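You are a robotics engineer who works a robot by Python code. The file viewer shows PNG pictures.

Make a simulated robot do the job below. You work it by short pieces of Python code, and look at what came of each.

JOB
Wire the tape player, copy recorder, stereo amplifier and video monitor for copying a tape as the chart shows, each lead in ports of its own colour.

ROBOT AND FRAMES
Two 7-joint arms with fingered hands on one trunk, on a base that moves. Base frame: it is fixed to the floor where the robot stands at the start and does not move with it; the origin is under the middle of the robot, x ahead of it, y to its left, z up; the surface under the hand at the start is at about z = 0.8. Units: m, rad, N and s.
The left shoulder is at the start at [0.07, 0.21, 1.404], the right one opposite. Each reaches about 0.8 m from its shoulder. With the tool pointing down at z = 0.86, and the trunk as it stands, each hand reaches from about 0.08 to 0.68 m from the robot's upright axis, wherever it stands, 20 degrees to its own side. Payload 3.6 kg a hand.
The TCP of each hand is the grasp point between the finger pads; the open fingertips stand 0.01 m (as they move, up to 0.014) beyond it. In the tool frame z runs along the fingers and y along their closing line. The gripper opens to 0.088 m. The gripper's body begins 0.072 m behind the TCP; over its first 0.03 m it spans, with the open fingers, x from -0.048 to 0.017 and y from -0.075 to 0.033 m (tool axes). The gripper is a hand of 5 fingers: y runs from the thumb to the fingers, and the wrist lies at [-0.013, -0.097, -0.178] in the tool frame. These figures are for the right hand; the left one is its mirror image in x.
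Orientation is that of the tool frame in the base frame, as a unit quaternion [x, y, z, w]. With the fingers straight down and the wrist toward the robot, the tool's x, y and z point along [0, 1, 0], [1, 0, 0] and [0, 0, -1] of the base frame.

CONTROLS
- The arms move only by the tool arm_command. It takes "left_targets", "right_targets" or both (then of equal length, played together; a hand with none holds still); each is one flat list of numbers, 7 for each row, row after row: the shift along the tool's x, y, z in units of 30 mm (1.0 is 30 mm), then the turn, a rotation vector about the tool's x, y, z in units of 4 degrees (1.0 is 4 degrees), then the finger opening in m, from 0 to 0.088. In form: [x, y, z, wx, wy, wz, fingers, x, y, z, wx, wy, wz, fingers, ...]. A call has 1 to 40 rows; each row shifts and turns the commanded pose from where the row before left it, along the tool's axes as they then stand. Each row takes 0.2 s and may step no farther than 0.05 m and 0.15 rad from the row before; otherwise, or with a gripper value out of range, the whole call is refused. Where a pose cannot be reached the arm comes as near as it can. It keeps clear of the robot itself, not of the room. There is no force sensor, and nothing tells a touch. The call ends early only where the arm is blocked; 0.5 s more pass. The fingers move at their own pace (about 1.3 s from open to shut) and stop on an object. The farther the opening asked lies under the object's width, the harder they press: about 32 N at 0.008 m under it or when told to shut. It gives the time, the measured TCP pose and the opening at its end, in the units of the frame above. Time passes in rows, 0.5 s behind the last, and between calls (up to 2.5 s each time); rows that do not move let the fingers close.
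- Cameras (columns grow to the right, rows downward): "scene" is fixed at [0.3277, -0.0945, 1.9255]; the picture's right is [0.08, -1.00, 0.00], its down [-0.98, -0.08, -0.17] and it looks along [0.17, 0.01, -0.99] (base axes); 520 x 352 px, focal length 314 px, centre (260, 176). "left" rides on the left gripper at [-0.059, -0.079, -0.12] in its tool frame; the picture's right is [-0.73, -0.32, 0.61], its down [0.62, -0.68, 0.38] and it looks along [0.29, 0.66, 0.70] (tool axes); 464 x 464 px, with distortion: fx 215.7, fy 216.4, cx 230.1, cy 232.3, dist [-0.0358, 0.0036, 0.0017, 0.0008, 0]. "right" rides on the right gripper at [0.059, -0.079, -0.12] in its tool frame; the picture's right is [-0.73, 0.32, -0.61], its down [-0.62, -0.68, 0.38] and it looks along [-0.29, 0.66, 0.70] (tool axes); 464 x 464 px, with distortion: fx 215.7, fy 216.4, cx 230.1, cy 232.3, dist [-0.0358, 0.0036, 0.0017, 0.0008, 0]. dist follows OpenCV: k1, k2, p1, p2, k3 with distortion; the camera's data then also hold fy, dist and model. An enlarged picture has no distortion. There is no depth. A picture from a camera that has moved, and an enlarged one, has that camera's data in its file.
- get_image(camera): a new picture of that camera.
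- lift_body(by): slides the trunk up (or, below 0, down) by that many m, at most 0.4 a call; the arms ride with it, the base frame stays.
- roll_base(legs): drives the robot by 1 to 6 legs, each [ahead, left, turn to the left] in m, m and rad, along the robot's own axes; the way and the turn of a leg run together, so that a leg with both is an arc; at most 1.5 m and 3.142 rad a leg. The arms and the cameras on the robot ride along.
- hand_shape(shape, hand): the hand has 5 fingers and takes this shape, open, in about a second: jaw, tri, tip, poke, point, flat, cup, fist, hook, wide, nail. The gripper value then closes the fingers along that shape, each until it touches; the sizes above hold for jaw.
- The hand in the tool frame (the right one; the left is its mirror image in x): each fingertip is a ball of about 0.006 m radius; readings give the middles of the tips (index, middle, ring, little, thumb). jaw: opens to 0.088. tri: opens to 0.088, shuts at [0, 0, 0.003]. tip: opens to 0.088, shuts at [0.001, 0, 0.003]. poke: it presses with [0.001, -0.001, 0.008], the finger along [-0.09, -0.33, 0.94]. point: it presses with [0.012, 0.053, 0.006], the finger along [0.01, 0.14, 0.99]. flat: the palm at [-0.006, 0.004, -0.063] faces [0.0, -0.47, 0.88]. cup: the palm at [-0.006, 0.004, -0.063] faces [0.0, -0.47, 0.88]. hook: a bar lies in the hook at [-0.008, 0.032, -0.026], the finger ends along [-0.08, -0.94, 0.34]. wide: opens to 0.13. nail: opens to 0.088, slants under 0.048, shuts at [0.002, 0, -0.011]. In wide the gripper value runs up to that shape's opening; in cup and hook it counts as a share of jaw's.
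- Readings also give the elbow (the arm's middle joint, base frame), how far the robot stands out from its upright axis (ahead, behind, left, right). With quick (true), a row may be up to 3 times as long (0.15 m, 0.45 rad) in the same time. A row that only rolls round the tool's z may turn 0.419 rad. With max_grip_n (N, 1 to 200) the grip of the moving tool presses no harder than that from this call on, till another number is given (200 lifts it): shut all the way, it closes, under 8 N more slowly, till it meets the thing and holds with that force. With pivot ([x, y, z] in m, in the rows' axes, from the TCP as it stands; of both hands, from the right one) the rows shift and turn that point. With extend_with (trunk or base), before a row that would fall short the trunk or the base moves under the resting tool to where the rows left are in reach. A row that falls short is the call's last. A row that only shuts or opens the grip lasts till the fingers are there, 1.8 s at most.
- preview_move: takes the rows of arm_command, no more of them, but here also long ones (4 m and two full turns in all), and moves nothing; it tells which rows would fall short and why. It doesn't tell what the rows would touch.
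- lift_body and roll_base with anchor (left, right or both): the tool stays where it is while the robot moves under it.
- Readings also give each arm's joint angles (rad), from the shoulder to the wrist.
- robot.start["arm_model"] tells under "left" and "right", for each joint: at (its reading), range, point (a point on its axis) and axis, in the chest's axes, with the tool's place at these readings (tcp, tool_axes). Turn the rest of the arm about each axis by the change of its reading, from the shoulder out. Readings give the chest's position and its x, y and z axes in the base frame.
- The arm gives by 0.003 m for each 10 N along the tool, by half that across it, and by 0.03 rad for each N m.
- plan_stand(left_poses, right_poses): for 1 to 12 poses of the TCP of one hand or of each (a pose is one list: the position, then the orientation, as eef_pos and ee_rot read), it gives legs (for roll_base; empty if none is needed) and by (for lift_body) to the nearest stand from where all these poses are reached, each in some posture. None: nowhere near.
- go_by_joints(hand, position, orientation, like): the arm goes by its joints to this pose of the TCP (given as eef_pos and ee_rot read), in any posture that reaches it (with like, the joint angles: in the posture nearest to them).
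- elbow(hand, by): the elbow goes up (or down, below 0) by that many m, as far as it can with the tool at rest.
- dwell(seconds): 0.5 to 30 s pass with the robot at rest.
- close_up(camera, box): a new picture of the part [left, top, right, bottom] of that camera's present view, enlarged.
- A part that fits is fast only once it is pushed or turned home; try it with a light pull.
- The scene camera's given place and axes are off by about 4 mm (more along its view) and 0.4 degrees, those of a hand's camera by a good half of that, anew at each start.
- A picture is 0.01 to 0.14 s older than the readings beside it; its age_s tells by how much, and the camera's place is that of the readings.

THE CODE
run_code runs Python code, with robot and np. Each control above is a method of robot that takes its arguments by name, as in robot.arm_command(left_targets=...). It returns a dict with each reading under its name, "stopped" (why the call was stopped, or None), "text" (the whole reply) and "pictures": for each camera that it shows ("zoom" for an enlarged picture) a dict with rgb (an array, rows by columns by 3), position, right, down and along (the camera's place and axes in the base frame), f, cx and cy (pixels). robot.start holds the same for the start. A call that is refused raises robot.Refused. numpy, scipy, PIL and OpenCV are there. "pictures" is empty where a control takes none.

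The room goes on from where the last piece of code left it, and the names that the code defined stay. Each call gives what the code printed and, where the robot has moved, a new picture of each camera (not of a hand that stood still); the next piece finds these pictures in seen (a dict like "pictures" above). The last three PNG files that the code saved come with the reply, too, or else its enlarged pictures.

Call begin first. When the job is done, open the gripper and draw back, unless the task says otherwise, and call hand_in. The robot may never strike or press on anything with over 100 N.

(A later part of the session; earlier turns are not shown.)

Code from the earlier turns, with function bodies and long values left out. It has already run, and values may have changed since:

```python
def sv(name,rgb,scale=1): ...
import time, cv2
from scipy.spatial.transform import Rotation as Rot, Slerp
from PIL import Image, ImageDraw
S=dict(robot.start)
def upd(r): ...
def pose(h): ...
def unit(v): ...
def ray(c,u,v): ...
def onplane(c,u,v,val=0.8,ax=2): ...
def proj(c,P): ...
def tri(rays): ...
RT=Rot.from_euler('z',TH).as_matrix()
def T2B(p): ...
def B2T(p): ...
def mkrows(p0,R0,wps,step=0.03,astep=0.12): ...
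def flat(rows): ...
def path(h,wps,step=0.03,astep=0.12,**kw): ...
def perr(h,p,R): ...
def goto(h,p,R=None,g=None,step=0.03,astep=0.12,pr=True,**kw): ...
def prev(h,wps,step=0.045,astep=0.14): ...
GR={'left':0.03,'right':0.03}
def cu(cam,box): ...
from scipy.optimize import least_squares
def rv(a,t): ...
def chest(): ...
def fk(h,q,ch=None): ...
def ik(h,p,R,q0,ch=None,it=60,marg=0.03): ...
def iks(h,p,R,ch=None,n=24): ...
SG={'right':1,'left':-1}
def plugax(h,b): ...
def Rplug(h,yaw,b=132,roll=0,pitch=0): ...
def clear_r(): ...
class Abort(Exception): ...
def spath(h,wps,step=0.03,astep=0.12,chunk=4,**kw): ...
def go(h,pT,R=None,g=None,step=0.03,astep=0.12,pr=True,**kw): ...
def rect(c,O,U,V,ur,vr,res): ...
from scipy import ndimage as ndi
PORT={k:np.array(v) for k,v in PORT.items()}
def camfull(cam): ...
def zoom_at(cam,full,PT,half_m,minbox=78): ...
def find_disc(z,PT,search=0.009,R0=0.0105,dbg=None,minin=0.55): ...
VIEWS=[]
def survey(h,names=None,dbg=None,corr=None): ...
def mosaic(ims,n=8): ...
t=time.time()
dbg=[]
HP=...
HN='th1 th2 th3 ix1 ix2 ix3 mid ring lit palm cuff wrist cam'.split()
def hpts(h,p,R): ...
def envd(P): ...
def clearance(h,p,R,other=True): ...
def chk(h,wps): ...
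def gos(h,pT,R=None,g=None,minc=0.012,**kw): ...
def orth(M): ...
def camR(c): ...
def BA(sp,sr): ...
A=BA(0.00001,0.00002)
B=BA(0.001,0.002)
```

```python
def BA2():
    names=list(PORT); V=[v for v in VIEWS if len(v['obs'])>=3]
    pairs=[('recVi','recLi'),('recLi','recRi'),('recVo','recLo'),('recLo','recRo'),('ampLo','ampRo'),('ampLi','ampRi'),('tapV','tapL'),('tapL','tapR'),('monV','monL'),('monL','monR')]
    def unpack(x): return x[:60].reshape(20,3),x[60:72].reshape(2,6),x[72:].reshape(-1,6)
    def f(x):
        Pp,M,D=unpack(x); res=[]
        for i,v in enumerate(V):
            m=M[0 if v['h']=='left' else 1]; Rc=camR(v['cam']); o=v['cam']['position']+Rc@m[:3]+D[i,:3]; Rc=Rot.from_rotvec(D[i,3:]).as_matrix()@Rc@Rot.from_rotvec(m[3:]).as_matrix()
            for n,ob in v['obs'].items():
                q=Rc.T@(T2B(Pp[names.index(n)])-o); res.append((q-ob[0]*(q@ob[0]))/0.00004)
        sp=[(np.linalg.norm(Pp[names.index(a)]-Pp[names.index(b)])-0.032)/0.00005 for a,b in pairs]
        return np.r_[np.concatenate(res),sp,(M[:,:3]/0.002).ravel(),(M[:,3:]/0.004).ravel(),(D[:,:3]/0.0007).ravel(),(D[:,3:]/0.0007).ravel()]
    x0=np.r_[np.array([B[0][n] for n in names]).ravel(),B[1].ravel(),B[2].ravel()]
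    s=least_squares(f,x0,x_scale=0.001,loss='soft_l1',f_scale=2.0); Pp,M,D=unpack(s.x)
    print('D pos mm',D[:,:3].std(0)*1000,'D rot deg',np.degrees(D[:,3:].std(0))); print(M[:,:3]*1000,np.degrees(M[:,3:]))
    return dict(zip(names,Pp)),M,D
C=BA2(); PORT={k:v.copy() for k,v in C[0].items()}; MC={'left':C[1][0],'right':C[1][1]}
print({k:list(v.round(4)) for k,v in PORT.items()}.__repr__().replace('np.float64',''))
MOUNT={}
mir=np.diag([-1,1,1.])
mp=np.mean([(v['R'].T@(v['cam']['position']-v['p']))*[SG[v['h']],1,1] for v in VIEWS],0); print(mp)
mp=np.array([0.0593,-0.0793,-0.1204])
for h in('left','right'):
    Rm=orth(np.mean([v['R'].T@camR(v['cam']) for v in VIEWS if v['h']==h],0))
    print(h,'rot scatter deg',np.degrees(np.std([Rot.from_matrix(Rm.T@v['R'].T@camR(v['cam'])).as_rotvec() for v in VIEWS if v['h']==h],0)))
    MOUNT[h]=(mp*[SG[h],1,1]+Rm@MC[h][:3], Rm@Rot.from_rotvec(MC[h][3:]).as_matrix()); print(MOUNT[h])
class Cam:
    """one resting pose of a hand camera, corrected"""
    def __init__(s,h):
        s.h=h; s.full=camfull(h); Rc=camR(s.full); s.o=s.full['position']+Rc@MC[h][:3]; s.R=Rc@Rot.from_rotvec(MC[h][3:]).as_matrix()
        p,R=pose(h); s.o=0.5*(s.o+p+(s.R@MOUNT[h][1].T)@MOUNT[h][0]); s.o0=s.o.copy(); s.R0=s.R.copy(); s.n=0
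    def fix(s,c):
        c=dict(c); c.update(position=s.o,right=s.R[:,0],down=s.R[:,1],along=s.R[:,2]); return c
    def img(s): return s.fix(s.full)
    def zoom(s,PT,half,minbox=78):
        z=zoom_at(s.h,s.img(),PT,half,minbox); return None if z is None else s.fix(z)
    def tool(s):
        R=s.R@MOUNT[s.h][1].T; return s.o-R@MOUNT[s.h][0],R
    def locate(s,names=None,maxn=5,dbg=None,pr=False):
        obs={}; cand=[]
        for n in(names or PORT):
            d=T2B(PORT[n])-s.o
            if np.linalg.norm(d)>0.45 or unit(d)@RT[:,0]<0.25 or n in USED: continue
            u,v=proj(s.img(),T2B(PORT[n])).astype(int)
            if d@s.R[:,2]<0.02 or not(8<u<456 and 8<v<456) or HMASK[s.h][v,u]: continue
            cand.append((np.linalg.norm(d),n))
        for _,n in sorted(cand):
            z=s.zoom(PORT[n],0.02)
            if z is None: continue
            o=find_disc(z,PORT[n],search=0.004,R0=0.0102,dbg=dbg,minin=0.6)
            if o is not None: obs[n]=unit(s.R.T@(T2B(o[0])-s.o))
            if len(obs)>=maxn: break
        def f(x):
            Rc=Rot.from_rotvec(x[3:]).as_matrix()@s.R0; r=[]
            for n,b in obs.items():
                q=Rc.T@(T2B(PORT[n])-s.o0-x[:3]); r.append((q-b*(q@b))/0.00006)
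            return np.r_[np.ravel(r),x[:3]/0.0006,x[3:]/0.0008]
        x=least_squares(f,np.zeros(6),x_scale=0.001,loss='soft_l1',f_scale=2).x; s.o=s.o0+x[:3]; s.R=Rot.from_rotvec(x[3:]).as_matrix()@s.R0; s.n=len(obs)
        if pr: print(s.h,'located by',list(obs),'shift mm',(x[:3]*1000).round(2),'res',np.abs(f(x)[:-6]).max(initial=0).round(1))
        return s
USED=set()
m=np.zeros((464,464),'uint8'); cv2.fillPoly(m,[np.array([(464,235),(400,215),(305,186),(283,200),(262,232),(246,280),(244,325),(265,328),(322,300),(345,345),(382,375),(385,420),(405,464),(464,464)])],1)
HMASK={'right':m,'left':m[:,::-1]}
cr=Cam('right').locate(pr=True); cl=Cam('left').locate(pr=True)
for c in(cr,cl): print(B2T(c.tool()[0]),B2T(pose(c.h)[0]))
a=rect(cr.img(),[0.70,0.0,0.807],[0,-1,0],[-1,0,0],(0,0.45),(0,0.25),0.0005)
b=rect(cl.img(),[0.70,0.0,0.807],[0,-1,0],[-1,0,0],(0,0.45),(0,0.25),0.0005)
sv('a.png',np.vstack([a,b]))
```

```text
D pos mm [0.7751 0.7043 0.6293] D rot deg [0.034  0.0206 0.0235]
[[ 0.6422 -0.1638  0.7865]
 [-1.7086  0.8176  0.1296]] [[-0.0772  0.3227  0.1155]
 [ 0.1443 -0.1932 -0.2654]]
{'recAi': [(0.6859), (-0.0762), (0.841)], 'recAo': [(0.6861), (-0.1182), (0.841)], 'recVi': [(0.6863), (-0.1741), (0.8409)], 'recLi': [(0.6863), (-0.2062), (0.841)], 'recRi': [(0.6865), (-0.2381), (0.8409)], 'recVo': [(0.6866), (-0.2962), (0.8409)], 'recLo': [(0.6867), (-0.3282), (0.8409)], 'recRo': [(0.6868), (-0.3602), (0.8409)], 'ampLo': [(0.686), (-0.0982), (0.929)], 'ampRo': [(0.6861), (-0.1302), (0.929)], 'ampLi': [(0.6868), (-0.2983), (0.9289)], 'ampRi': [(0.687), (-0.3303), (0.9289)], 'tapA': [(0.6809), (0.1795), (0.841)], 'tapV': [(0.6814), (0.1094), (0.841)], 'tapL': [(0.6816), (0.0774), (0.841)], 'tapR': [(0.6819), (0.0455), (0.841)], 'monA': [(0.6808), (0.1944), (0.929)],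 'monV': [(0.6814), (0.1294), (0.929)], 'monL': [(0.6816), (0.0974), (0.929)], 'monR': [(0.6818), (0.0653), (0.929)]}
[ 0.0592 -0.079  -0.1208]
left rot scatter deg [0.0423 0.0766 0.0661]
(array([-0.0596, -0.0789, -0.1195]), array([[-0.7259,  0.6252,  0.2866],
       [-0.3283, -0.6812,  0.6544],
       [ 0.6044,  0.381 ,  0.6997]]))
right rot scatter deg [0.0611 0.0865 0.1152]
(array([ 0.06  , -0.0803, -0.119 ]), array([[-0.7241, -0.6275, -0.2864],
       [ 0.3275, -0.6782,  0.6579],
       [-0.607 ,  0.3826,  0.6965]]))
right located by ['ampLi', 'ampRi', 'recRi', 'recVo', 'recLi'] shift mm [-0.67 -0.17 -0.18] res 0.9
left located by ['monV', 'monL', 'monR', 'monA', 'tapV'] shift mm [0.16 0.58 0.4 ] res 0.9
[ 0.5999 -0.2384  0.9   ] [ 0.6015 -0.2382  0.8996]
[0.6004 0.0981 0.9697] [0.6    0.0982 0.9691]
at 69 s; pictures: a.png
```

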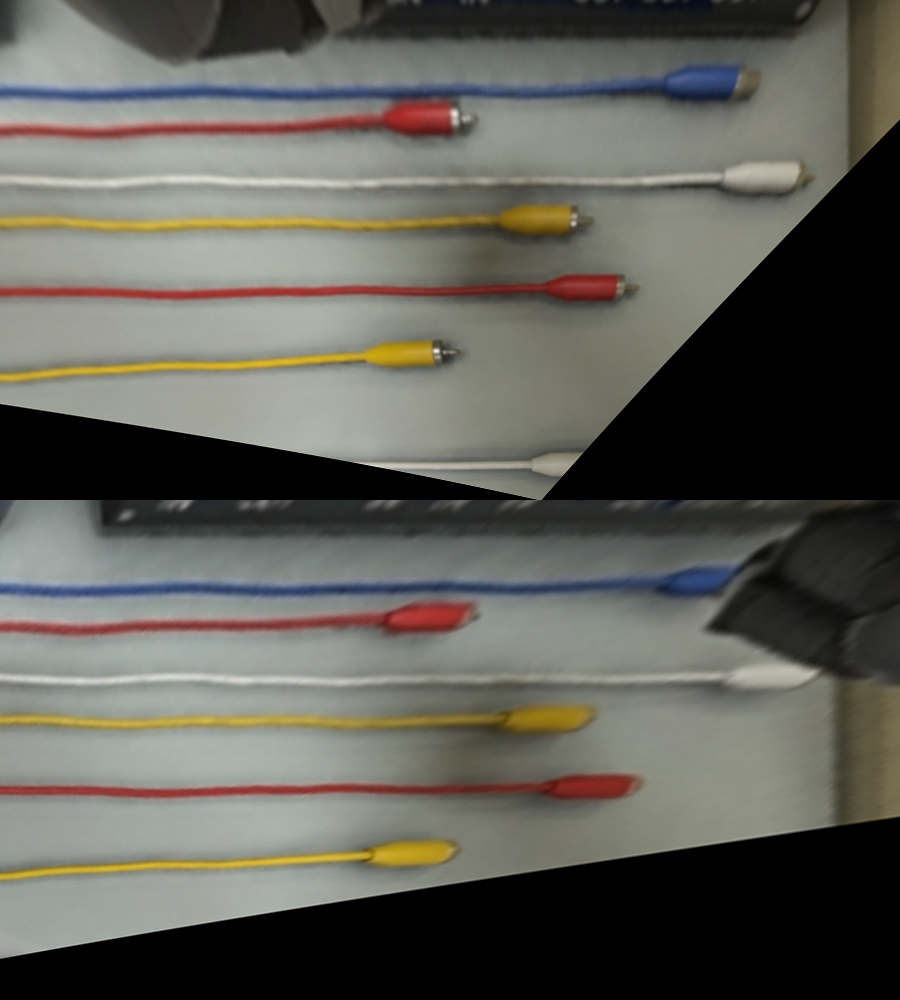

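```python
def axview(z,P,d,ur=(-0.05,0.015),vr=(-0.012,0.012),res=0.0001):
    """picture in the plane through the axis (table frame P,d) that faces the camera"""
    w=unit(np.cross(d,B2T(z['position'])-P)); return rect(z,P,d,w,ur,vr,res)
def grid(im,ur,vr,res,st=0.005):
    im=Image.fromarray(im); D=ImageDraw.Draw(im)
    for u in np.arange(np.ceil(ur[0]/st)*st,ur[1],st):
        x=(u-ur[0])/res; D.line([x,0,x,10],fill=(0,255,0)); D.text((x+2,10),'%d'%round(u*1000),fill=(0,255,0))
    for v in np.arange(np.ceil(vr[0]/st)*st,vr[1],st):
        y=(v-vr[0])/res; D.line([0,y,10,y],fill=(0,255,0)); D.text((12,y-5),'%d'%round(v*1000),fill=(0,255,0))
    return np.array(im)
ims=[]
for P in ([0.5238,-0.222,0.8063],[0.659,-0.372,0.8063],[0.5565,-0.313,0.8063]):
    P=np.array(P); z=cr.zoom(P+[0,0.015,0],0.028); ims.append(grid(axview(z,P,np.array([0,-1.,0]),res=0.00007),(-0.05,0.015),(-0.012,0.012),0.00007))
sv('a.png',np.vstack(ims)); print(B2T(cr.o))
```

```text
[ 0.4665 -0.2544  0.9783]
at 69 s; pictures: a.png
```

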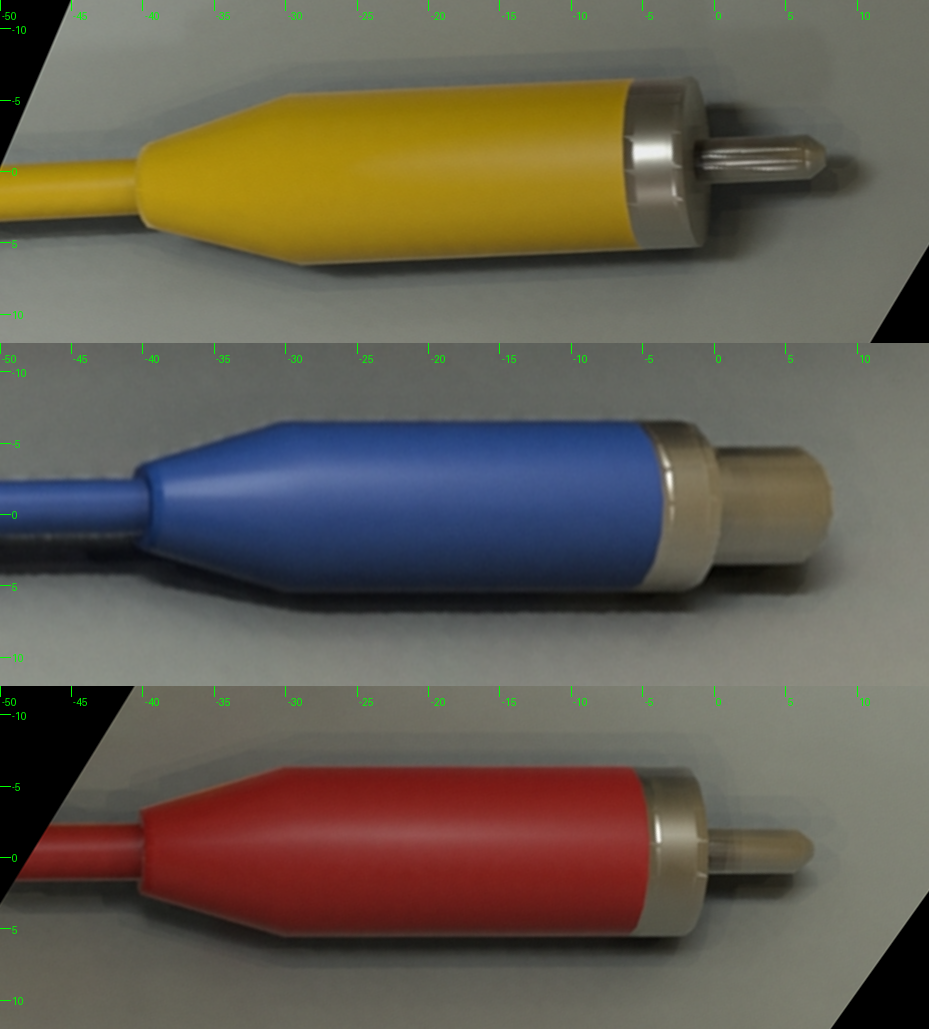

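```python
def plug_samples(P,d,Cc,col):
    """edge points of the plug model for N poses. returns X (N,M,3), Xo (points just outside), kind (M)"""
    P=np.atleast_2d(P);d=np.atleast_2d(d); v=Cc-P; ca=(v*d).sum(1); u=v-ca[:,None]*d; rho=np.linalg.norm(u,axis=1); u=u/rho[:,None]; w=np.cross(d,u)
    rp=0.0041 if col=='B' else 0.0016
    S_=[(s,0.006,0,0) for s in np.arange(-0.0275,-0.0044,0.0015)]+[(s,0.003+0.3*(s+0.0383),0.3,0) for s in np.arange(-0.0372,-0.029,0.0015)]+[(s,0.006,0,1) for s in(-0.003,-0.002,-0.001)]+[(s,rp,0,2) for s in np.arange(0.003,0.0076,0.00075)]
    A=np.array(S_); s,r,sl,k=A.T; X=[];Tn=[];N=[];K=[]
    cph=np.clip((r[None]+sl[None]*(ca[:,None]-s[None]))/rho[:,None],-.95,.95); sph=np.sqrt(1-cph**2)
    for sg in(1,-1):
        er=cph[...,None]*u[:,None]+sg*sph[...,None]*w[:,None]
        X.append(P[:,None]+s[None,:,None]*d[:,None]+r[None,:,None]*er); Tn.append(d[:,None]+sl[None,:,None]*er); N.append(er); K.append(k)
    for s0,r0,phs,kk,sgn in[(-0.004,0.006,np.linspace(-70,70,13),3,1),(0.009,rp-0.0011,np.linspace(-50,50,3)+(0 if ca.mean()<0 else 180),4,1),(-0.0383,0.003,np.array([-75,-60,60,75.])+(180 if ca.mean()<0 else 0),5,-1),(0.0,0.006,np.array([-70,-58,-46,46,58,70.])+(0 if ca.mean()<0 else 180),1,1)]:
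        ph=np.radians(phs); er=np.cos(ph)[None,:,None]*u[:,None]+np.sin(ph)[None,:,None]*w[:,None]
        X.append(P[:,None]+s0*d[:,None]+r0*er); t=-np.sin(ph)[None,:,None]*u[:,None]+np.cos(ph)[None,:,None]*w[:,None]
        Tn.append(t if kk!=4 else np.broadcast_to(w[:,None],er.shape)); N.append(np.broadcast_to(sgn*d[:,None],er.shape)); K.append(np.full(len(ph),kk))
    return np.concatenate(X,1),np.concatenate(Tn,1),np.concatenate(N,1),np.concatenate(K).astype(int)
def plugness(I,col):
    I=I.astype('float32')+4; R,G,B=I[...,0],I[...,1],I[...,2]; sm=R+G+B
    if col=='R': v=((R-np.maximum(G,B))/sm-0.06)/0.12
    elif col=='Y': v=((np.minimum(R,G*1.15)-B)/sm-0.14)/0.10
    elif col=='B': v=((B-R)/sm-0.06)/0.10
    else: v=np.minimum((0.16-(I.max(-1)-I.min(-1))/sm)/0.05,(sm/3-45)/50)
    return np.clip(v,0,1)
class PV:
    def __init__(s,z,col,P):
        s.z=z; s.C=B2T(z['position']); s.M=np.array([z['right'],z['down'],z['along']])@RT; s.col=col
        s.ppm=z['f']/((P-s.C)@s.M[2]); s.I=cv2.GaussianBlur(z['rgb'].astype('float32'),(0,0),max(0.8,s.ppm*0.00006)); s.L=np.log(s.I+12); s.pl=plugness(s.I,col)
        s.Lc=cv2.GaussianBlur(s.L,(0,0),max(1,s.ppm*0.0002)); s.plc=cv2.GaussianBlur(s.pl,(0,0),max(1,s.ppm*0.0002))
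    def pj(s,X):
        q=(X-s.C)@s.M.T; return np.stack([s.z['f']*q[...,0]/q[...,2]+s.z['cx'],s.z['f']*q[...,1]/q[...,2]+s.z['cy']],-1)
    def edges(s,P,d):
        X,T,N,K=plug_samples(P,d,s.C,s.col); x=s.pj(X); t=s.pj(X+1e-4*T)-x; n=np.stack([t[...,1],-t[...,0]],-1); n/=np.linalg.norm(n,axis=-1,keepdims=True)+1e-12
        n*=np.sign(((s.pj(X+1e-4*N)-x)*n).sum(-1))[...,None]; return x,n,K
    def samp(s,I,x):
        x=x.astype('float32'); return cv2.remap(I,x[...,0],x[...,1],cv2.INTER_LINEAR,borderMode=cv2.BORDER_REPLICATE)
    def sc(s,x,n,K,dl,coarse,sat=0.35):
        L,pl=(s.Lc,s.plc) if coarse else (s.L,s.pl); a=x-n*dl*s.ppm; b=x+n*dl*s.ppm
        g=np.linalg.norm(s.samp(L,a)-s.samp(L,b),axis=-1); g=g/(g+sat); pi,po=s.samp(pl,a),s.samp(pl,b)
        colr=(K==0)|(K==3)|(K==5)
        if s.col=='W': return np.where(colr,g*pi,0.6*g)
        return np.where(colr,g*pi*(1-0.6*po),0.7*g*(1-pi))
def basis(d):
    a=unit(np.cross([0,0,1.],d)); return a,np.cross(d,a)
def fit_plug(zs,col,P0,d0,sig=(3,3,3,8,8),pw=None,s0=-0.019,prior=None,seed=0):
    """sig: along, side, up (mm), yaw, pitch (deg) about the point s0 on the axis; table frame"""
    d0=unit(d0); a,b=basis(d0); G0=P0+s0*d0; sg=np.array(sig)*[1e-3,1e-3,1e-3,np.pi/180,np.pi/180]; V=[PV(z,col,G0) for z in zs if z is not None]; rg=np.random.default_rng(seed)
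    def mk(x):
        x=np.atleast_2d(x); d=d0+x[:,3:4]*a+x[:,4:5]*b; d/=np.linalg.norm(d,axis=1,keepdims=True); return G0+x[:,0:1]*d0+x[:,1:2]*a+x[:,2:3]*b-s0*d,d
    def score(x,dl):
        P,d=mk(x); return sum(v.sc(*v.edges(P,d),dl,True).sum(1) for v in V)-0.25*((x/sg)**2).sum(1)
    mu=np.zeros(5); Cv=np.diag(sg**2)
    for it,(dl,n) in enumerate([(.0012,3000),(.001,1500),(.0008,1000),(.0006,700),(.0005,500),(.0004,400),(.0004,400)]):
        x=rg.multivariate_normal(mu,Cv,n); x[0]=mu; f=score(x,dl); i=np.argsort(-f)[:max(25,n//40)]; mu=x[i[:12]].mean(0); Cv=1.5*np.cov(x[i].T)+np.diag((sg*0.01)**2)
    x=mu
    for rng_ in(0.0007,0.0005,0.0004):
        P,d=mk(x); T_=[]
        for v in V:
            e,n,K=v.edges(P,d); e,n=e[0],n[0]; off=np.linspace(-rng_,rng_,29)*v.ppm; xx=e[None]+off[:,None,None]*n[None]; nn=np.broadcast_to(n,xx.shape)
            q=v.sc(xx,nn,K,0.0003,False)
            dl=max(1,0.00008*v.ppm); g=np.linalg.norm(v.samp(v.I,xx-nn*dl)-v.samp(v.I,xx+nn*dl),axis=-1)*(q>0.5*q.max(0)); j=g.argmax(0); wv=np.clip(g-0.6*g.max(0),0,None)*(np.abs(np.arange(29)[:,None]-j)<6)+1e-9
            o=(wv*off[:,None]).sum(0)/wv.sum(0); wt=np.clip((q.max(0)-0.12)/0.3,0,1)*(j>0)*(j<28); T_.append((e+o[:,None]*n,n,wt,K))
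        def f(x):
            P,d=mk(x); return np.concatenate([(((v.edges(P,d)[0][0]-t[0])*t[1]).sum(1)/v.ppm/0.00012*np.sqrt(t[2])) for v,t in zip(V,T_)]+[x/sg])
        s=least_squares(f,x,x_scale=sg,loss='cauchy',f_scale=1.2); x=s.x
    P,d=mk(x); r=f(x); i=0; info=[]; ims=[]
    for v,t in zip(V,T_):
        rr=r[i:i+len(t[2])]; i+=len(rr); ok=(t[2]>0.3)&(np.abs(rr)<1.6); info.append(int(ok.sum()))
        e=v.edges(P,d)[0][0]; im=np.clip(v.z['rgb'].astype(float)*min(2,110/max(v.z['rgb'].mean(),1)),0,255).astype('uint8').copy()
        for p_,k_ in zip(e,ok): cv2.circle(im,(int(round(p_[0]*8)),int(round(p_[1]*8))),10,(0,255,0) if k_ else(255,0,255),-1,cv2.LINE_AA,3)
        ims.append(im)
    cov=np.linalg.inv(s.jac.T@s.jac+np.diag(1/sg**2)*0.01)*4
    return dict(P=P[0],d=d[0],inl=info,ims=ims,sd=np.sqrt(np.diag(cov))/[1e-3,1e-3,1e-3,np.pi/180,np.pi/180],x=x/[1e-3,1e-3,1e-3,np.pi/180,np.pi/180])
def yp(d): return np.degrees([np.arctan2(d[1],d[0]),np.arcsin(d[2])]).round(1)
def row(ims,h=400): return np.hstack([cv2.resize(i,(int(i.shape[1]*h/i.shape[0]),h),interpolation=cv2.INTER_AREA) for i in ims])
ims=[];t=time.time()
for col,P in (('Y',[0.5238,-0.221,0.8063]),('R',[0.641,-0.229,0.806]),('W',[0.611,-0.40,0.806]),('B',[0.659,-0.371,0.806])):
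    P=np.array(P);d=np.array([0,-1.,0]); zs=[c.zoom(P-0.015*d,0.03) for c in((cr,cl) if col in'YR' else (cr,))]
    F=fit_plug(zs,col,P,d,sig=(3,3,1.5,5,2) if col in 'YR' else (3,3,.05,5,.3)); print(col,F['P'],yp(F['d']),F['inl'],F['sd'].round(2)); ims+=F['ims']
print(time.time()-t); sv('a.png',np.vstack([row(ims[:3]),row(ims[3:])]))
```

```text
Y [ 0.5245 -0.2208  0.8066] [-87.3  -0. ] [76, 39] [0.07 0.04 0.14 0.17 0.47]
R [ 0.6423 -0.2297  0.8061] [-88.5  -0.7] [73, 67] [0.09 0.09 0.11 0.34 0.4 ]
W [ 0.6125 -0.3993  0.8059] [-90.1  -0.3] [78] [0.15 0.11 0.11 0.66 0.66]
B [ 0.6604 -0.3703  0.8059] [-89.4  -0.3] [88] [0.13 0.13 0.1  0.76 0.69]
7.040170192718506
at 69 s; pictures: a.png
```

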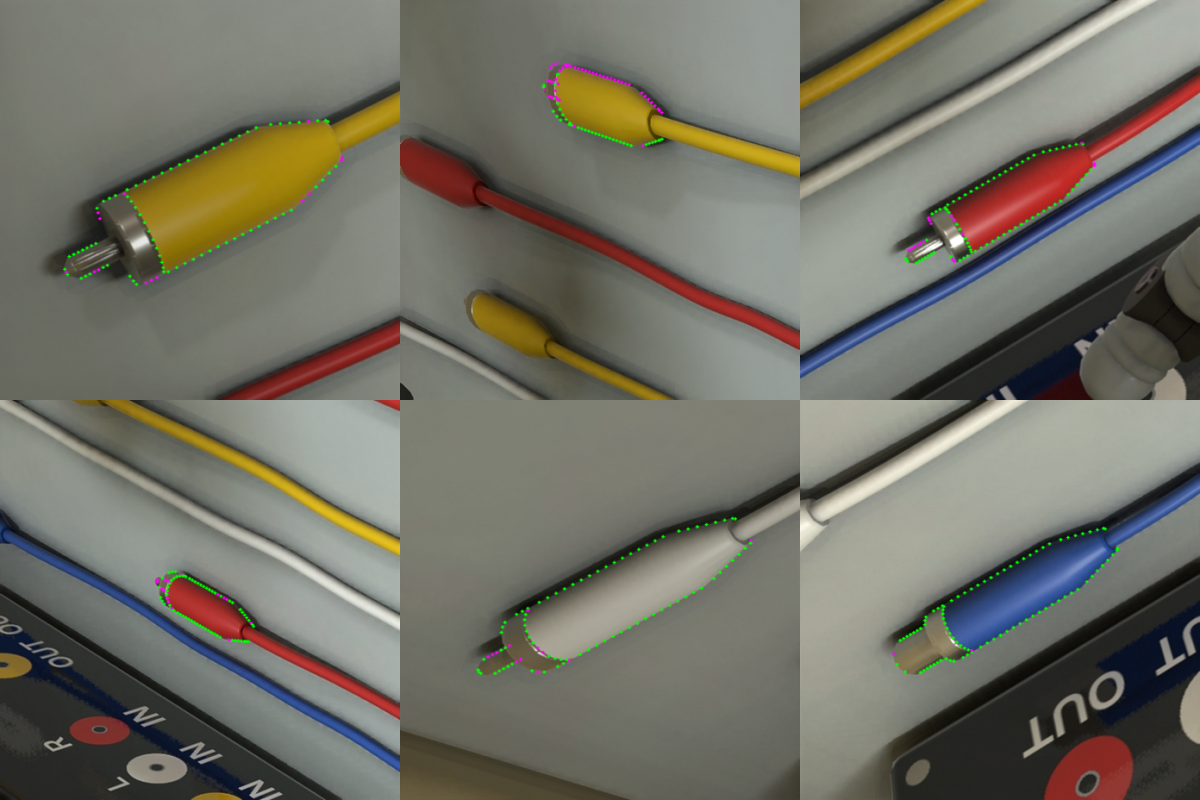

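```python
EST={}
def rpose(h): return np.array(S[h+'_eef_pos'],float), Rot.from_quat(S[h+'_ee_rot']).as_matrix()
def pose(h):
    p,R=rpose(h)
    if h in EST:
        pe,Re=EST[h]
        if np.linalg.norm(pe-p)<0.0045 and Rot.from_matrix(Re@R.T).magnitude()<0.015: return pe.copy(),Re.copy()
        del EST[h]
    return p,R
def spath(h,wps,step=0.03,astep=0.12,chunk=5,tol=0.007,**kw):
    p0,R0=pose(h); rows=mkrows(p0,R0,wps,step,astep); GR[h]=wps[-1][2]; EST.pop(h,None)
    ck=chunk if (h=='right' and clear_r()<0.2 and step>0.005) else 40
    p,R=p0.copy(),R0.copy()
    for i in range(0,len(rows),ck):
        c0=clear_r()
        r=upd(robot.arm_command(**{h+'_targets':flat(rows[i:i+ck])},**kw))
        for w in rows[i:i+ck]: p=p+R@np.array(w[:3])*0.03; R=R@Rot.from_rotvec(np.radians(4)*np.array(w[3:6])).as_matrix()
        if r.get('stopped'): raise Abort(r['stopped'])
        p1,R1=rpose(h)
        if np.linalg.norm(p1-p)>tol or Rot.from_matrix(R1@R.T).magnitude()>0.04: raise Abort('fell short %s q %s | %s'%(B2T(p1-p),S[h+'_joint angles'],[l for l in r['text'].split('\n') if 'short' in l]))
        if h=='right' and clear_r()<0.09 and clear_r()<c0-0.004 and i+ck<len(rows): raise Abort('elbow near frame/wall %s'%B2T(S['right_elbow']))
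    small=np.linalg.norm(p-p0)<0.06 and Rot.from_matrix(R@R0.T).magnitude()<0.15
    EST[h]=(p if small else 0.4*p+0.6*p1, R if small else R1)
    return r
def Cam_init(s,h):
    s.h=h; s.full=camfull(h); Rc=camR(s.full); s.o=s.full['position']+Rc@MC[h][:3]; s.R=Rc@Rot.from_rotvec(MC[h][3:]).as_matrix()
    p,R=rpose(h); s.o=0.5*(s.o+p+(s.R@MOUNT[h][1].T)@MOUNT[h][0]); s.o0=s.o.copy(); s.R0=s.R.copy(); s.n=0
Cam.__init__=Cam_init
def look(h,**kw):
    c=Cam(h).locate(**kw); EST[h]=c.tool(); return c
def go(h,pT,R=None,g=None,step=0.03,astep=0.12,pr=True,**kw):
    p=T2B(pT)
    if R is None: R=pose(h)[1]
    if g is None: g=GR[h]
    r=spath(h,[(p,R,g)],step,astep,**kw)
    if pr: print(h,'at',B2T(rpose(h)[0]).round(3),'q',np.round(S[h+'_joint angles'],2),'elb',B2T(S[h+'_elbow']).round(2))
    return r
def Rdown(yaw=0,lean=0):
    return RT@Rot.from_euler('z',yaw,degrees=True).as_matrix()@Rot.from_euler('y',-lean,degrees=True).as_matrix()@np.array([[0,1,0],[1,0,0],[0,0,-1.]]).T
r=upd(robot.elbow(hand='left',by=-0.2)); print(S['left_joint angles'],B2T(S['left_elbow']))
r=upd(robot.hand_shape(shape='point',hand='right')); print(r['right_fingertips'],r['right_gripper_width']); GR['right']=0.088
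R=Rdown(0,5)
gos('right',[0.58,-0.30,0.90],R)
print(S['right_fingertips'])
sv('a.png',np.zeros((8,8,3)))
```

```text
[1.386, 0.086, -1.958, 1.852, 0.59, -1.398, 0.113] [0.5255 0.3548 1.233 ]
[[0.012, 0.0536, 0.0009], [-0.0083, -0.006, -0.0431], [-0.021, -0.0082, -0.047], [-0.0305, -0.0077, -0.0521], [0.0154, 0.0277, -0.0235]] 0.0
right at [ 0.578 -0.3    0.901] q [-0.39  0.83  0.26  1.83  0.83 -0.81  0.04] elb [ 0.18 -0.3   1.1 ]
[[0.0112, 0.0532, 0.0001], [-0.0078, -0.0061, -0.0481], [-0.0203, -0.0082, -0.0522], [-0.0305, -0.0076, -0.0561], [0.0153, 0.026, -0.0232]]
at 78 s; pictures: scene, right, a.png
```

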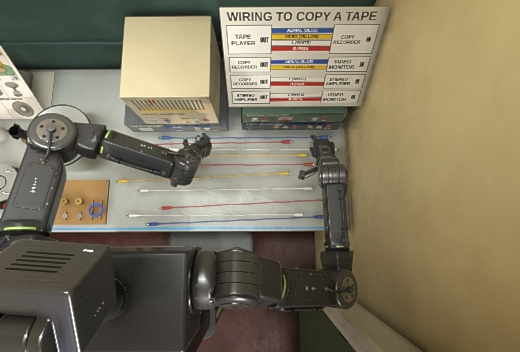

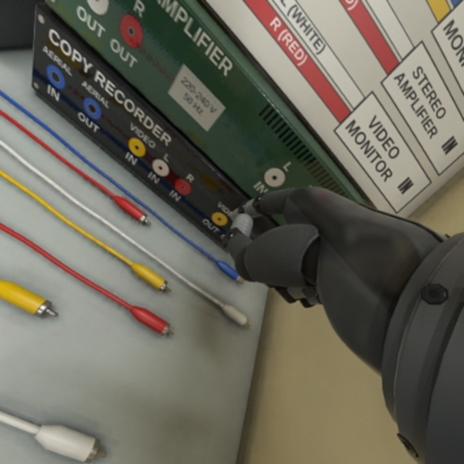

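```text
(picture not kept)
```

```python
tipP=np.array([0.0115,0.0533,0.0005]); R=Rdown(0,5)
def at(pt,R,loc): return np.array(pt)-B2T(R@loc)
go('right',at([0.672,-0.336,0.85],R,tipP),R)
c=look('right',pr=True); print(B2T(c.tool()[0]+c.tool()[1]@tipP))
go('right',at([0.6735,-0.336,0.8078],R,tipP),R,step=0.01)
c=look('right',pr=True); print(B2T(c.tool()[0]+c.tool()[1]@tipP))
cl=Cam('left'); ims=[cl.zoom([0.665,-0.336,0.815],0.05)['rgb'],c.zoom([0.665,-0.336,0.815],0.04)['rgb']]
go('right',at([0.643,-0.336,0.8078],R,tipP),R,step=0.005)
go('right',at([0.646,-0.336,0.86],R,tipP),R,step=0.015)
c=look('right'); ims.append(c.zoom([0.645,-0.35,0.806],0.05)['rgb'])
sv('a.png',row(ims))
```

```text
right at [ 0.618 -0.346  0.847] q [-0.13  0.84  0.06  1.42  1.01 -0.65 -0.24] elb [ 0.23 -0.3   1.09]
right located by ['ampLi', 'ampRi', 'recVo', 'recLo', 'recRi'] shift mm [0.79 0.3  0.64] res 1.1
[ 0.6715 -0.3349  0.8514]
right at [ 0.62  -0.348  0.801] q [-0.05  0.78 -0.02  1.25  1.08 -0.56 -0.39] elb [ 0.25 -0.28  1.08]
right located by ['ampLi', 'ampRi', 'recVo', 'recLo', 'recRi'] shift mm [ 0.25 -0.07  1.26] res 0.8
[ 0.673  -0.3365  0.8074]
right at [ 0.591 -0.348  0.802] q [-0.19  0.79  0.04  1.34  1.09 -0.54 -0.35] elb [ 0.21 -0.29  1.08]
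right at [ 0.595 -0.348  0.854] q [-0.26  0.86  0.13  1.52  1.02 -0.64 -0.19] elb [ 0.2 -0.3  1.1]
at 84 s; pictures: scene, right, a.png
```

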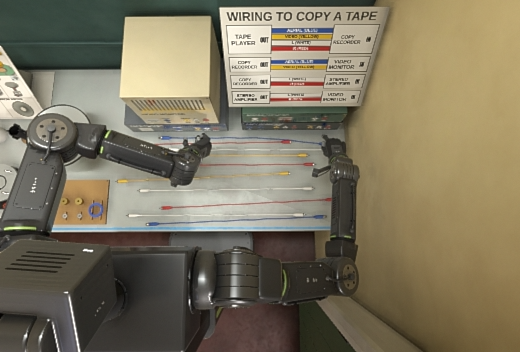

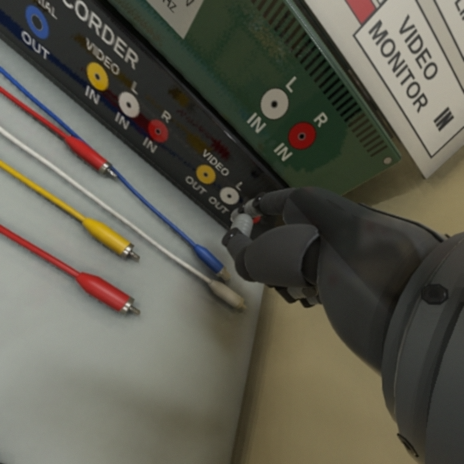

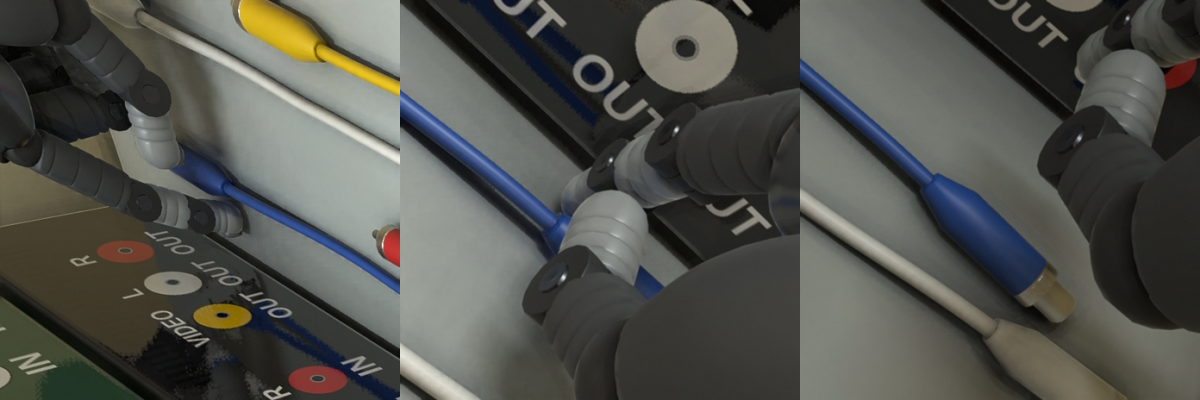

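```python
def dirv(yaw,pitch=0): y,p=np.radians([yaw,pitch]); return np.array([np.cos(y)*np.cos(p),np.sin(y)*np.cos(p),np.sin(p)])
def topmap(c,xr,yr,res=0.0005,z=0.804,st=0.05):
    im=Image.fromarray(rect(c,[xr[1],yr[1],z],[0,-1,0],[-1,0,0],(0,yr[1]-yr[0]),(0,xr[1]-xr[0]),res)); D=ImageDraw.Draw(im)
    for y in np.arange(np.ceil(yr[0]/st-1e-6)*st,yr[1],st):
        u=(yr[1]-y)/res; D.text((u+2,2),'%.2f'%y,fill=(0,255,0)); D.line([u,0,u,8],fill=(0,255,0))
        for x in np.arange(np.ceil(xr[0]/st-1e-6)*st,xr[1],st):
            v=(xr[1]-x)/res; D.line([u-2,v,u+2,v],fill=(0,160,0));D.line([u,v-2,u,v+2],fill=(0,160,0))
    for x in np.arange(np.ceil(xr[0]/st-1e-6)*st,xr[1],st): D.text((2,(xr[1]-x)/res-5),'%.2f'%x,fill=(0,255,0))
    return np.array(im)
P=np.array([0.625,-0.369,0.806]);d=dirv(-98)
F=fit_plug([c.zoom(P-0.015*d,0.03)],'B',P,d,sig=(4,4,.05,8,.5)); print(F['P'],yp(F['d']),F['inl'])
z=cu('right',[60,130,280,350]); sv('a.png',row([F['ims'][0],topmap(c.fix(z),(0.54,0.69),(-0.43,-0.2),0.0003,st=0.02)],500))
```

```text
[ 0.6306 -0.3692  0.8059] [-97.3  -0.3] [88]
at 84 s; pictures: a.png
```

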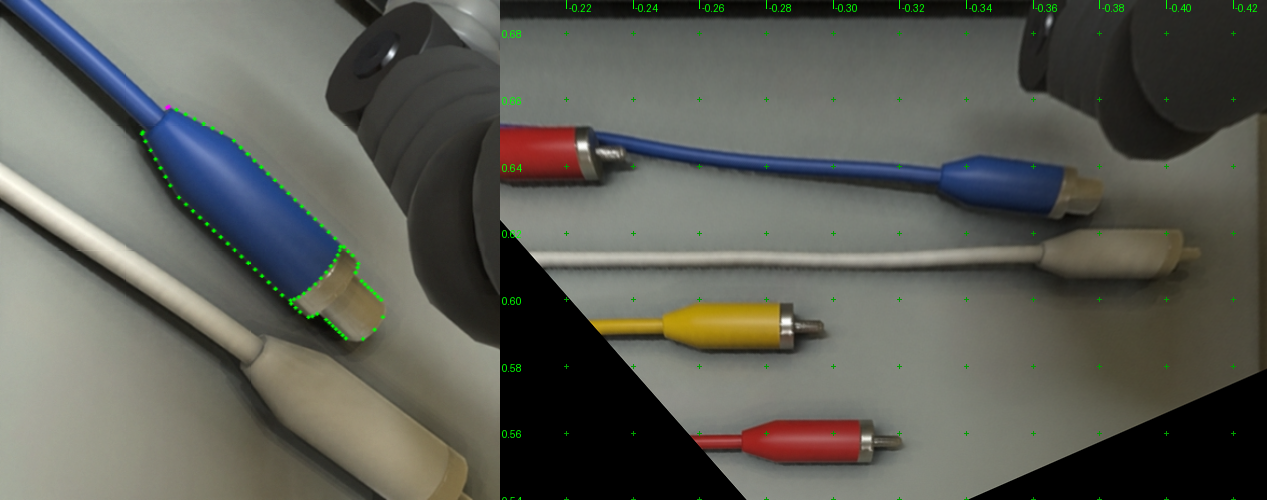

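```python
PC=np.array([0,0,0.0025])   # pinch centre in the tool frame
go('right',[0.58,-0.33,0.89],R)
r=upd(robot.hand_shape(shape='tip',hand='right'))
G=F['P']-0.019*F['d']; Rg=Rplug('right',yp(F['d'])[0],b=132)
gos('right',at(G+[0,0,0.07],Rg,PC),Rg,g=0.018)
gos('right',at(G+[0,0,0.025],Rg,PC),Rg,g=0.018)
print(S['right_fingertips'],S['right_gripper_width'])
c=look('right',pr=True); print(B2T(c.tool()[0]+c.tool()[1]@PC),G)
print(clearance('right',T2B(at(G,Rg,PC)),Rg))
cl=Cam('left').locate(); ims=[cl.zoom(G+[0,0.03,0.03],0.09)['rgb'],c.zoom(G+[0,0,0.01],0.05)['rgb']]
sv('a.png',row(ims,500))
```

```text
right at [ 0.581 -0.33   0.891] q [-0.39  0.87  0.25  1.72  0.94 -0.73 -0.06] elb [ 0.18 -0.3   1.11]
Traceback (most recent call last):
  File "code22", line 6, in <module>
    gos('right',at(G+[0,0,0.07],Rg,PC),Rg,g=0.018)
    ~~~^^^^^^^^^^^^^^^^^^^^^^^^^^^^^^^^^^^^^^^^^^^
  File "code14", line 35, in gos
    if c[0]<minc: raise Abort('clearance %s'%(c,))
                  ^^^^^^^^^^^^^^^^^^^^^^^^^^^^^^^^
Abort: clearance (0.0049856813035442735, 'right:ix2')
at 86 s; pictures: scene, right
```

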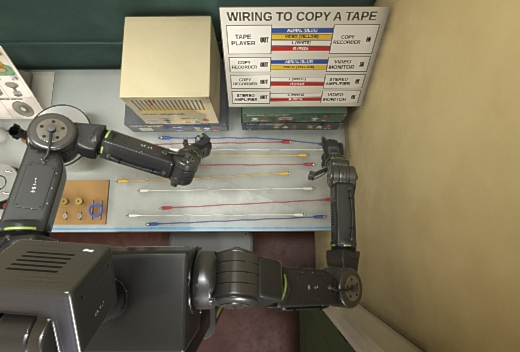

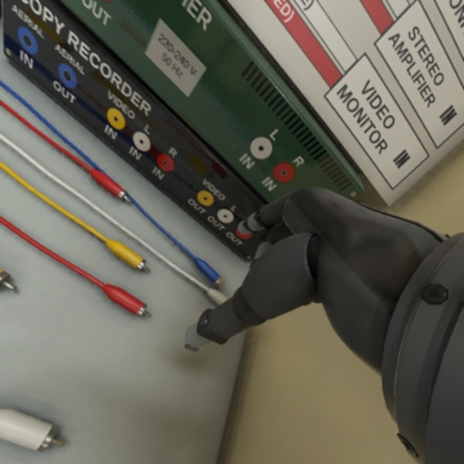

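```python
def envd(P):
    x,y,z=P.T
    def box(lo,hi):
        d=np.maximum(np.array(lo)-P,P-np.array(hi)); return np.linalg.norm(np.maximum(d,0),axis=1)+np.minimum(d.max(1),0)
    return dict(table=box([.317,-.447,.75],[1.2,1.5,.800]),left=box([.681,.0,.8],[1.1,.36,1.11]),right=box([.686,-.40,.8],[1.1,-.045,.975]),chart=box([.70,-.45,.975],[1.1,-.01,1.3]),wall=y+.465,
      horn=np.maximum(np.hypot(x-.62,y-.53)-.115,z-.96),board=box([.33,.445,.8],[.51,.75,.84]),frame=box([-1,-1,0],[.085,-.335,2]))
go('right',[0.58,-0.33,0.89],g=0.018)
gos('right',[0.59,-0.28,0.88],Rg,g=0.018)
print(S['right_fingertips'],S['right_gripper_width'])
c=look('right',pr=True); pt,Rt=c.tool(); pT=B2T(pt); RtT=RT.T@Rt
cl=Cam('left').locate(); z=cl.zoom(pT+RtT@[0,0,-0.04],0.08); print(RtT.T@(B2T(cl.o)-pT))
sc=camfull('scene'); zs=zoom_at('scene',sc,pT+RtT@[0,-0.02,-0.06],0.12)
ur=(-0.08,0.07);vr=(-0.13,0.02)
sv('a.png',row([z['rgb'],zs['rgb']],600))
sv('b.png',row([c.zoom(pT+RtT@[0,0,-0.015],0.04)['rgb']],600))
```

```text
right at [ 0.58  -0.33   0.891] q [-0.39  0.87  0.26  1.72  0.94 -0.73 -0.06] elb [ 0.18 -0.3   1.11]
right at [ 0.59  -0.279  0.88 ] q [-0.12  0.5  -0.15  1.83 -0.49 -1.25  0.24] elb [ 0.22 -0.21  1.02]
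[[-0.0001, 0.015, 0.003], [-0.0067, -0.003, -0.0386], [-0.0213, -0.0064, -0.0465], [-0.0313, -0.0075, -0.0517], [0.0006, -0.0157, 0.0019]] 0.019
right located by ['recVi', 'recLi', 'recRi', 'recVo', 'recLo'] shift mm [ 0.36 -0.98 -0.14] res 0.9
[ 0.1354 -0.1721 -0.3937]
at 91 s; pictures: scene, right, a.png, b.png
```

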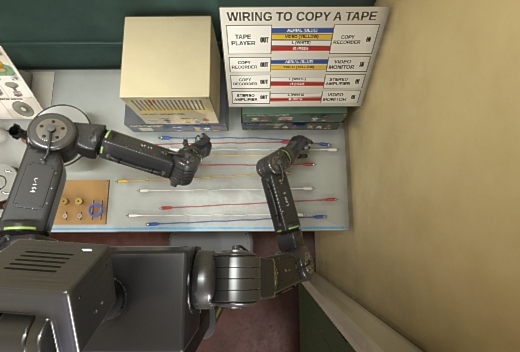

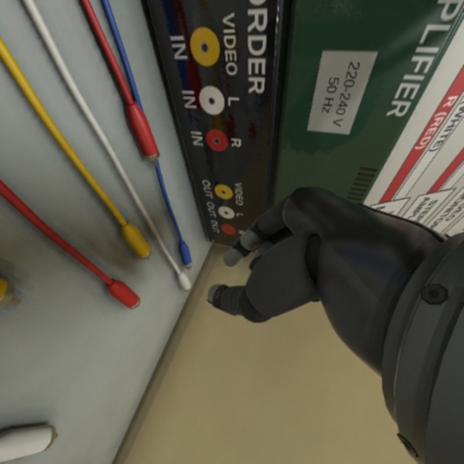

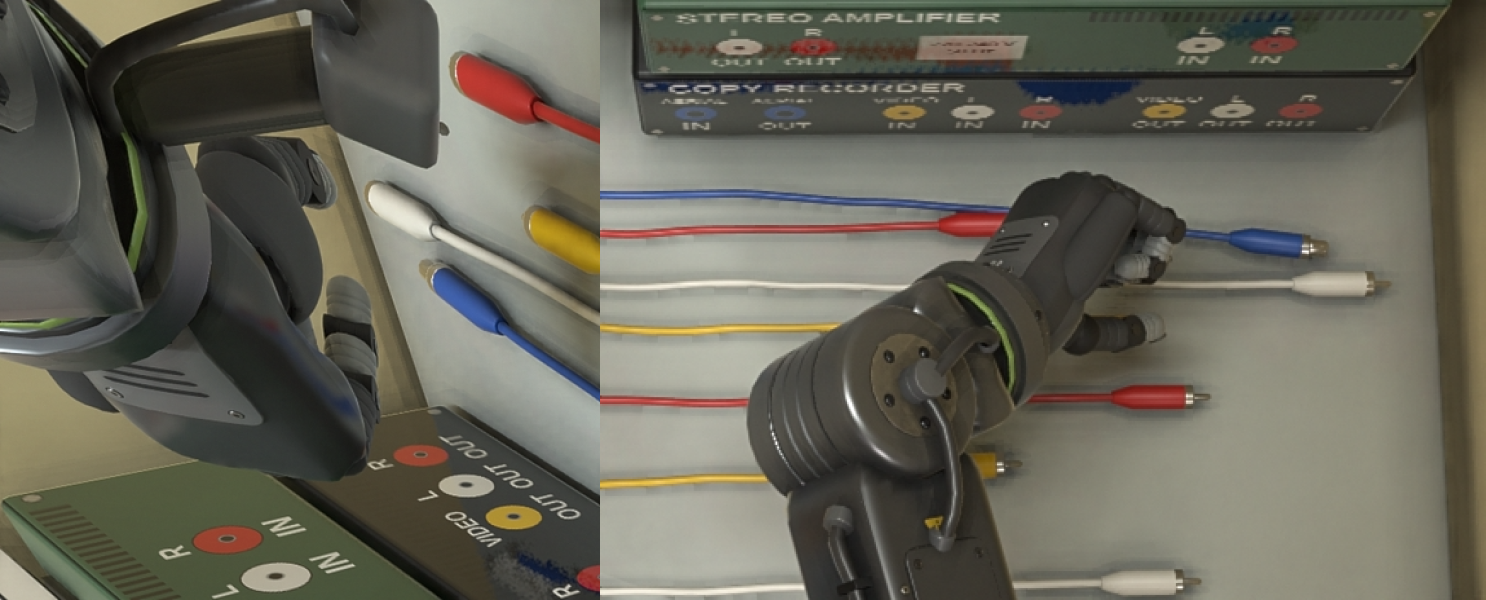

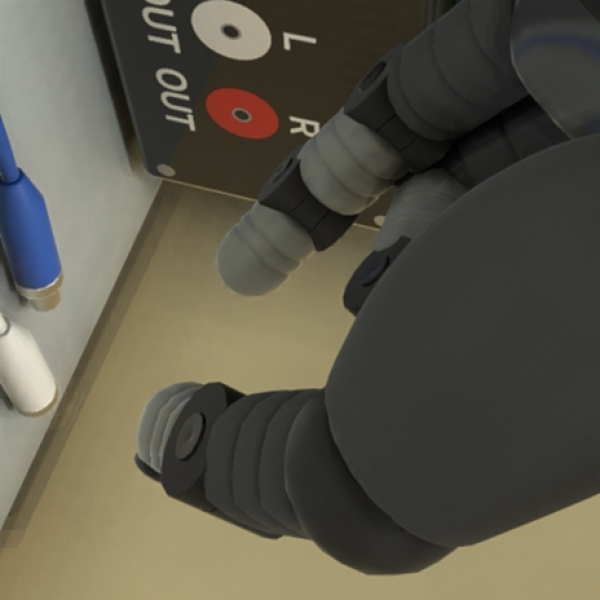

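```python
HP=np.array([[0,-0.021,-0.02,.009],[0,-0.025,-0.05,.018],[-0.005,-0.04,-0.09,.022],[0,0.02,-0.02,.008],[0.003,0.024,-0.052,.012],[0.005,0.0,-0.08,.014],
[-0.012,0.025,-0.045,.01],[-0.026,0.022,-0.047,.01],[-0.039,0.014,-0.052,.009],[-0.034,-0.005,-0.085,.014],[-0.013,-0.06,-0.13,.04],[-0.013,-0.097,-0.178,.06],[0.062,-0.085,-0.127,.026]])
gos('right',at(G+[0,0,0.025],Rg,PC),Rg,g=0.018,minc=0.006)
c=look('right',pr=True); print(B2T(c.tool()[0]+c.tool()[1]@PC),G)
gos('right',at(G+[0.0005,0,0.001],Rg,PC),Rg,g=0.018,minc=0.003,step=0.008)
c=look('right',pr=True); print(B2T(c.tool()[0]+c.tool()[1]@PC)-G, S['right_fingertips'])
ims=[cl.zoom(G,0.03)['rgb'],c.zoom(G,0.03)['rgb']]
sv('a.png',row(ims,500))
```

```text
right at [ 0.634 -0.349  0.832] q [ 0.04  0.52 -0.14  1.43 -0.48 -0.98  0.3 ] elb [ 0.27 -0.21  1.03]
right located by ['recRi', 'recVo', 'ampLi', 'recLo'] shift mm [-0.61  0.07  0.43] res 0.7
[ 0.6319 -0.3503  0.8306] [ 0.633  -0.3504  0.806 ]
right at [ 0.633 -0.346  0.809] q [ 0.07  0.49 -0.16  1.33 -0.52 -0.92  0.34] elb [ 0.27 -0.21  1.03]
right located by ['recRi', 'recVo'] shift mm [ 1.09 -0.31 -0.36] res 0.6
[0.0009 0.0014 0.0018] [[-0.0001, 0.015, 0.003], [-0.0067, -0.003, -0.0386], [-0.0213, -0.0064, -0.0465], [-0.0313, -0.0075, -0.0517], [-0.0023, -0.0161, 0.0018]]
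at 93 s; pictures: scene, right, a.png
```

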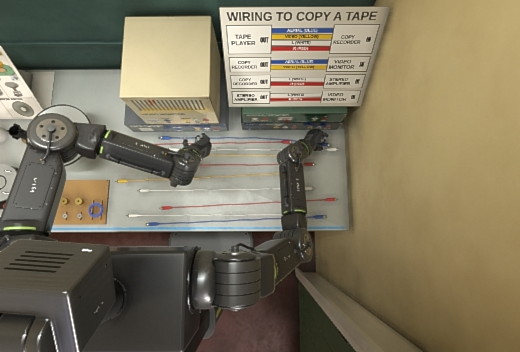

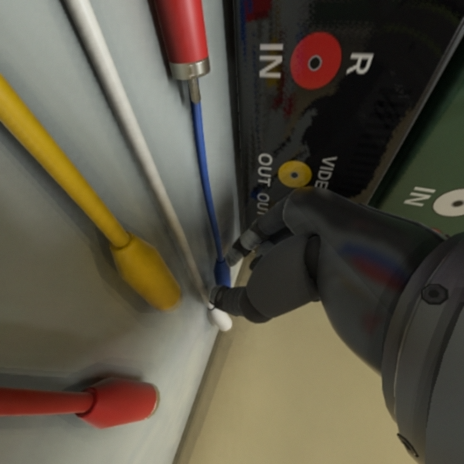

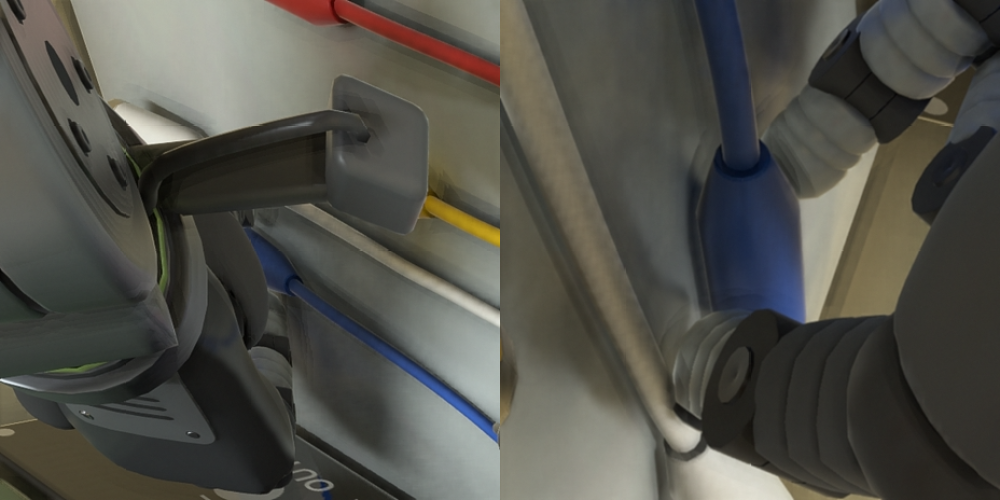

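```python
def grip(h,g,n=1,**kw):
    e=EST.get(h); GR[h]=g
    r=upd(robot.arm_command(**{h+'_targets':[0,0,0,0,0,0,g]*n},**kw))
    print(h,'grip',r[h+'_gripper_width'],'ix',r[h+'_fingertips'][0],'th',r[h+'_fingertips'][4]); return r
grip('right',0.010,max_grip_n=5)
ims=[c.zoom(G,0.03)['rgb']]
grip('right',0.0,max_grip_n=20)
ims.append(c.zoom(G,0.03)['rgb'])
p,R=pose('right'); go('right',B2T(p)+[0,0,0.02],step=0.008); print(S['right_fingertips'],S['right_gripper_width'])
c=look('right'); ims.append(c.zoom(G+[0,0,0.02],0.03)['rgb'])
sv('a.png',row(ims,450))
```

```text
right grip 0.0108 ix [0.0005, 0.0101, 0.0033] th [-0.0004, -0.0111, 0.0021]
right grip 0.0089 ix [0.0019, 0.0095, 0.0034] th [0.0001, -0.0075, 0.002]
right at [ 0.634 -0.348  0.828] q [ 0.05  0.51 -0.14  1.41 -0.47 -0.97  0.29] elb [ 0.27 -0.21  1.03]
[[0.001, 0.01, 0.003], [-0.0075, -0.0024, -0.0488], [-0.0211, -0.003, -0.0549], [-0.0315, -0.0047, -0.0591], [0.0001, -0.0087, 0.0022]] 0.0095
at 97 s; pictures: scene, right, a.png
```

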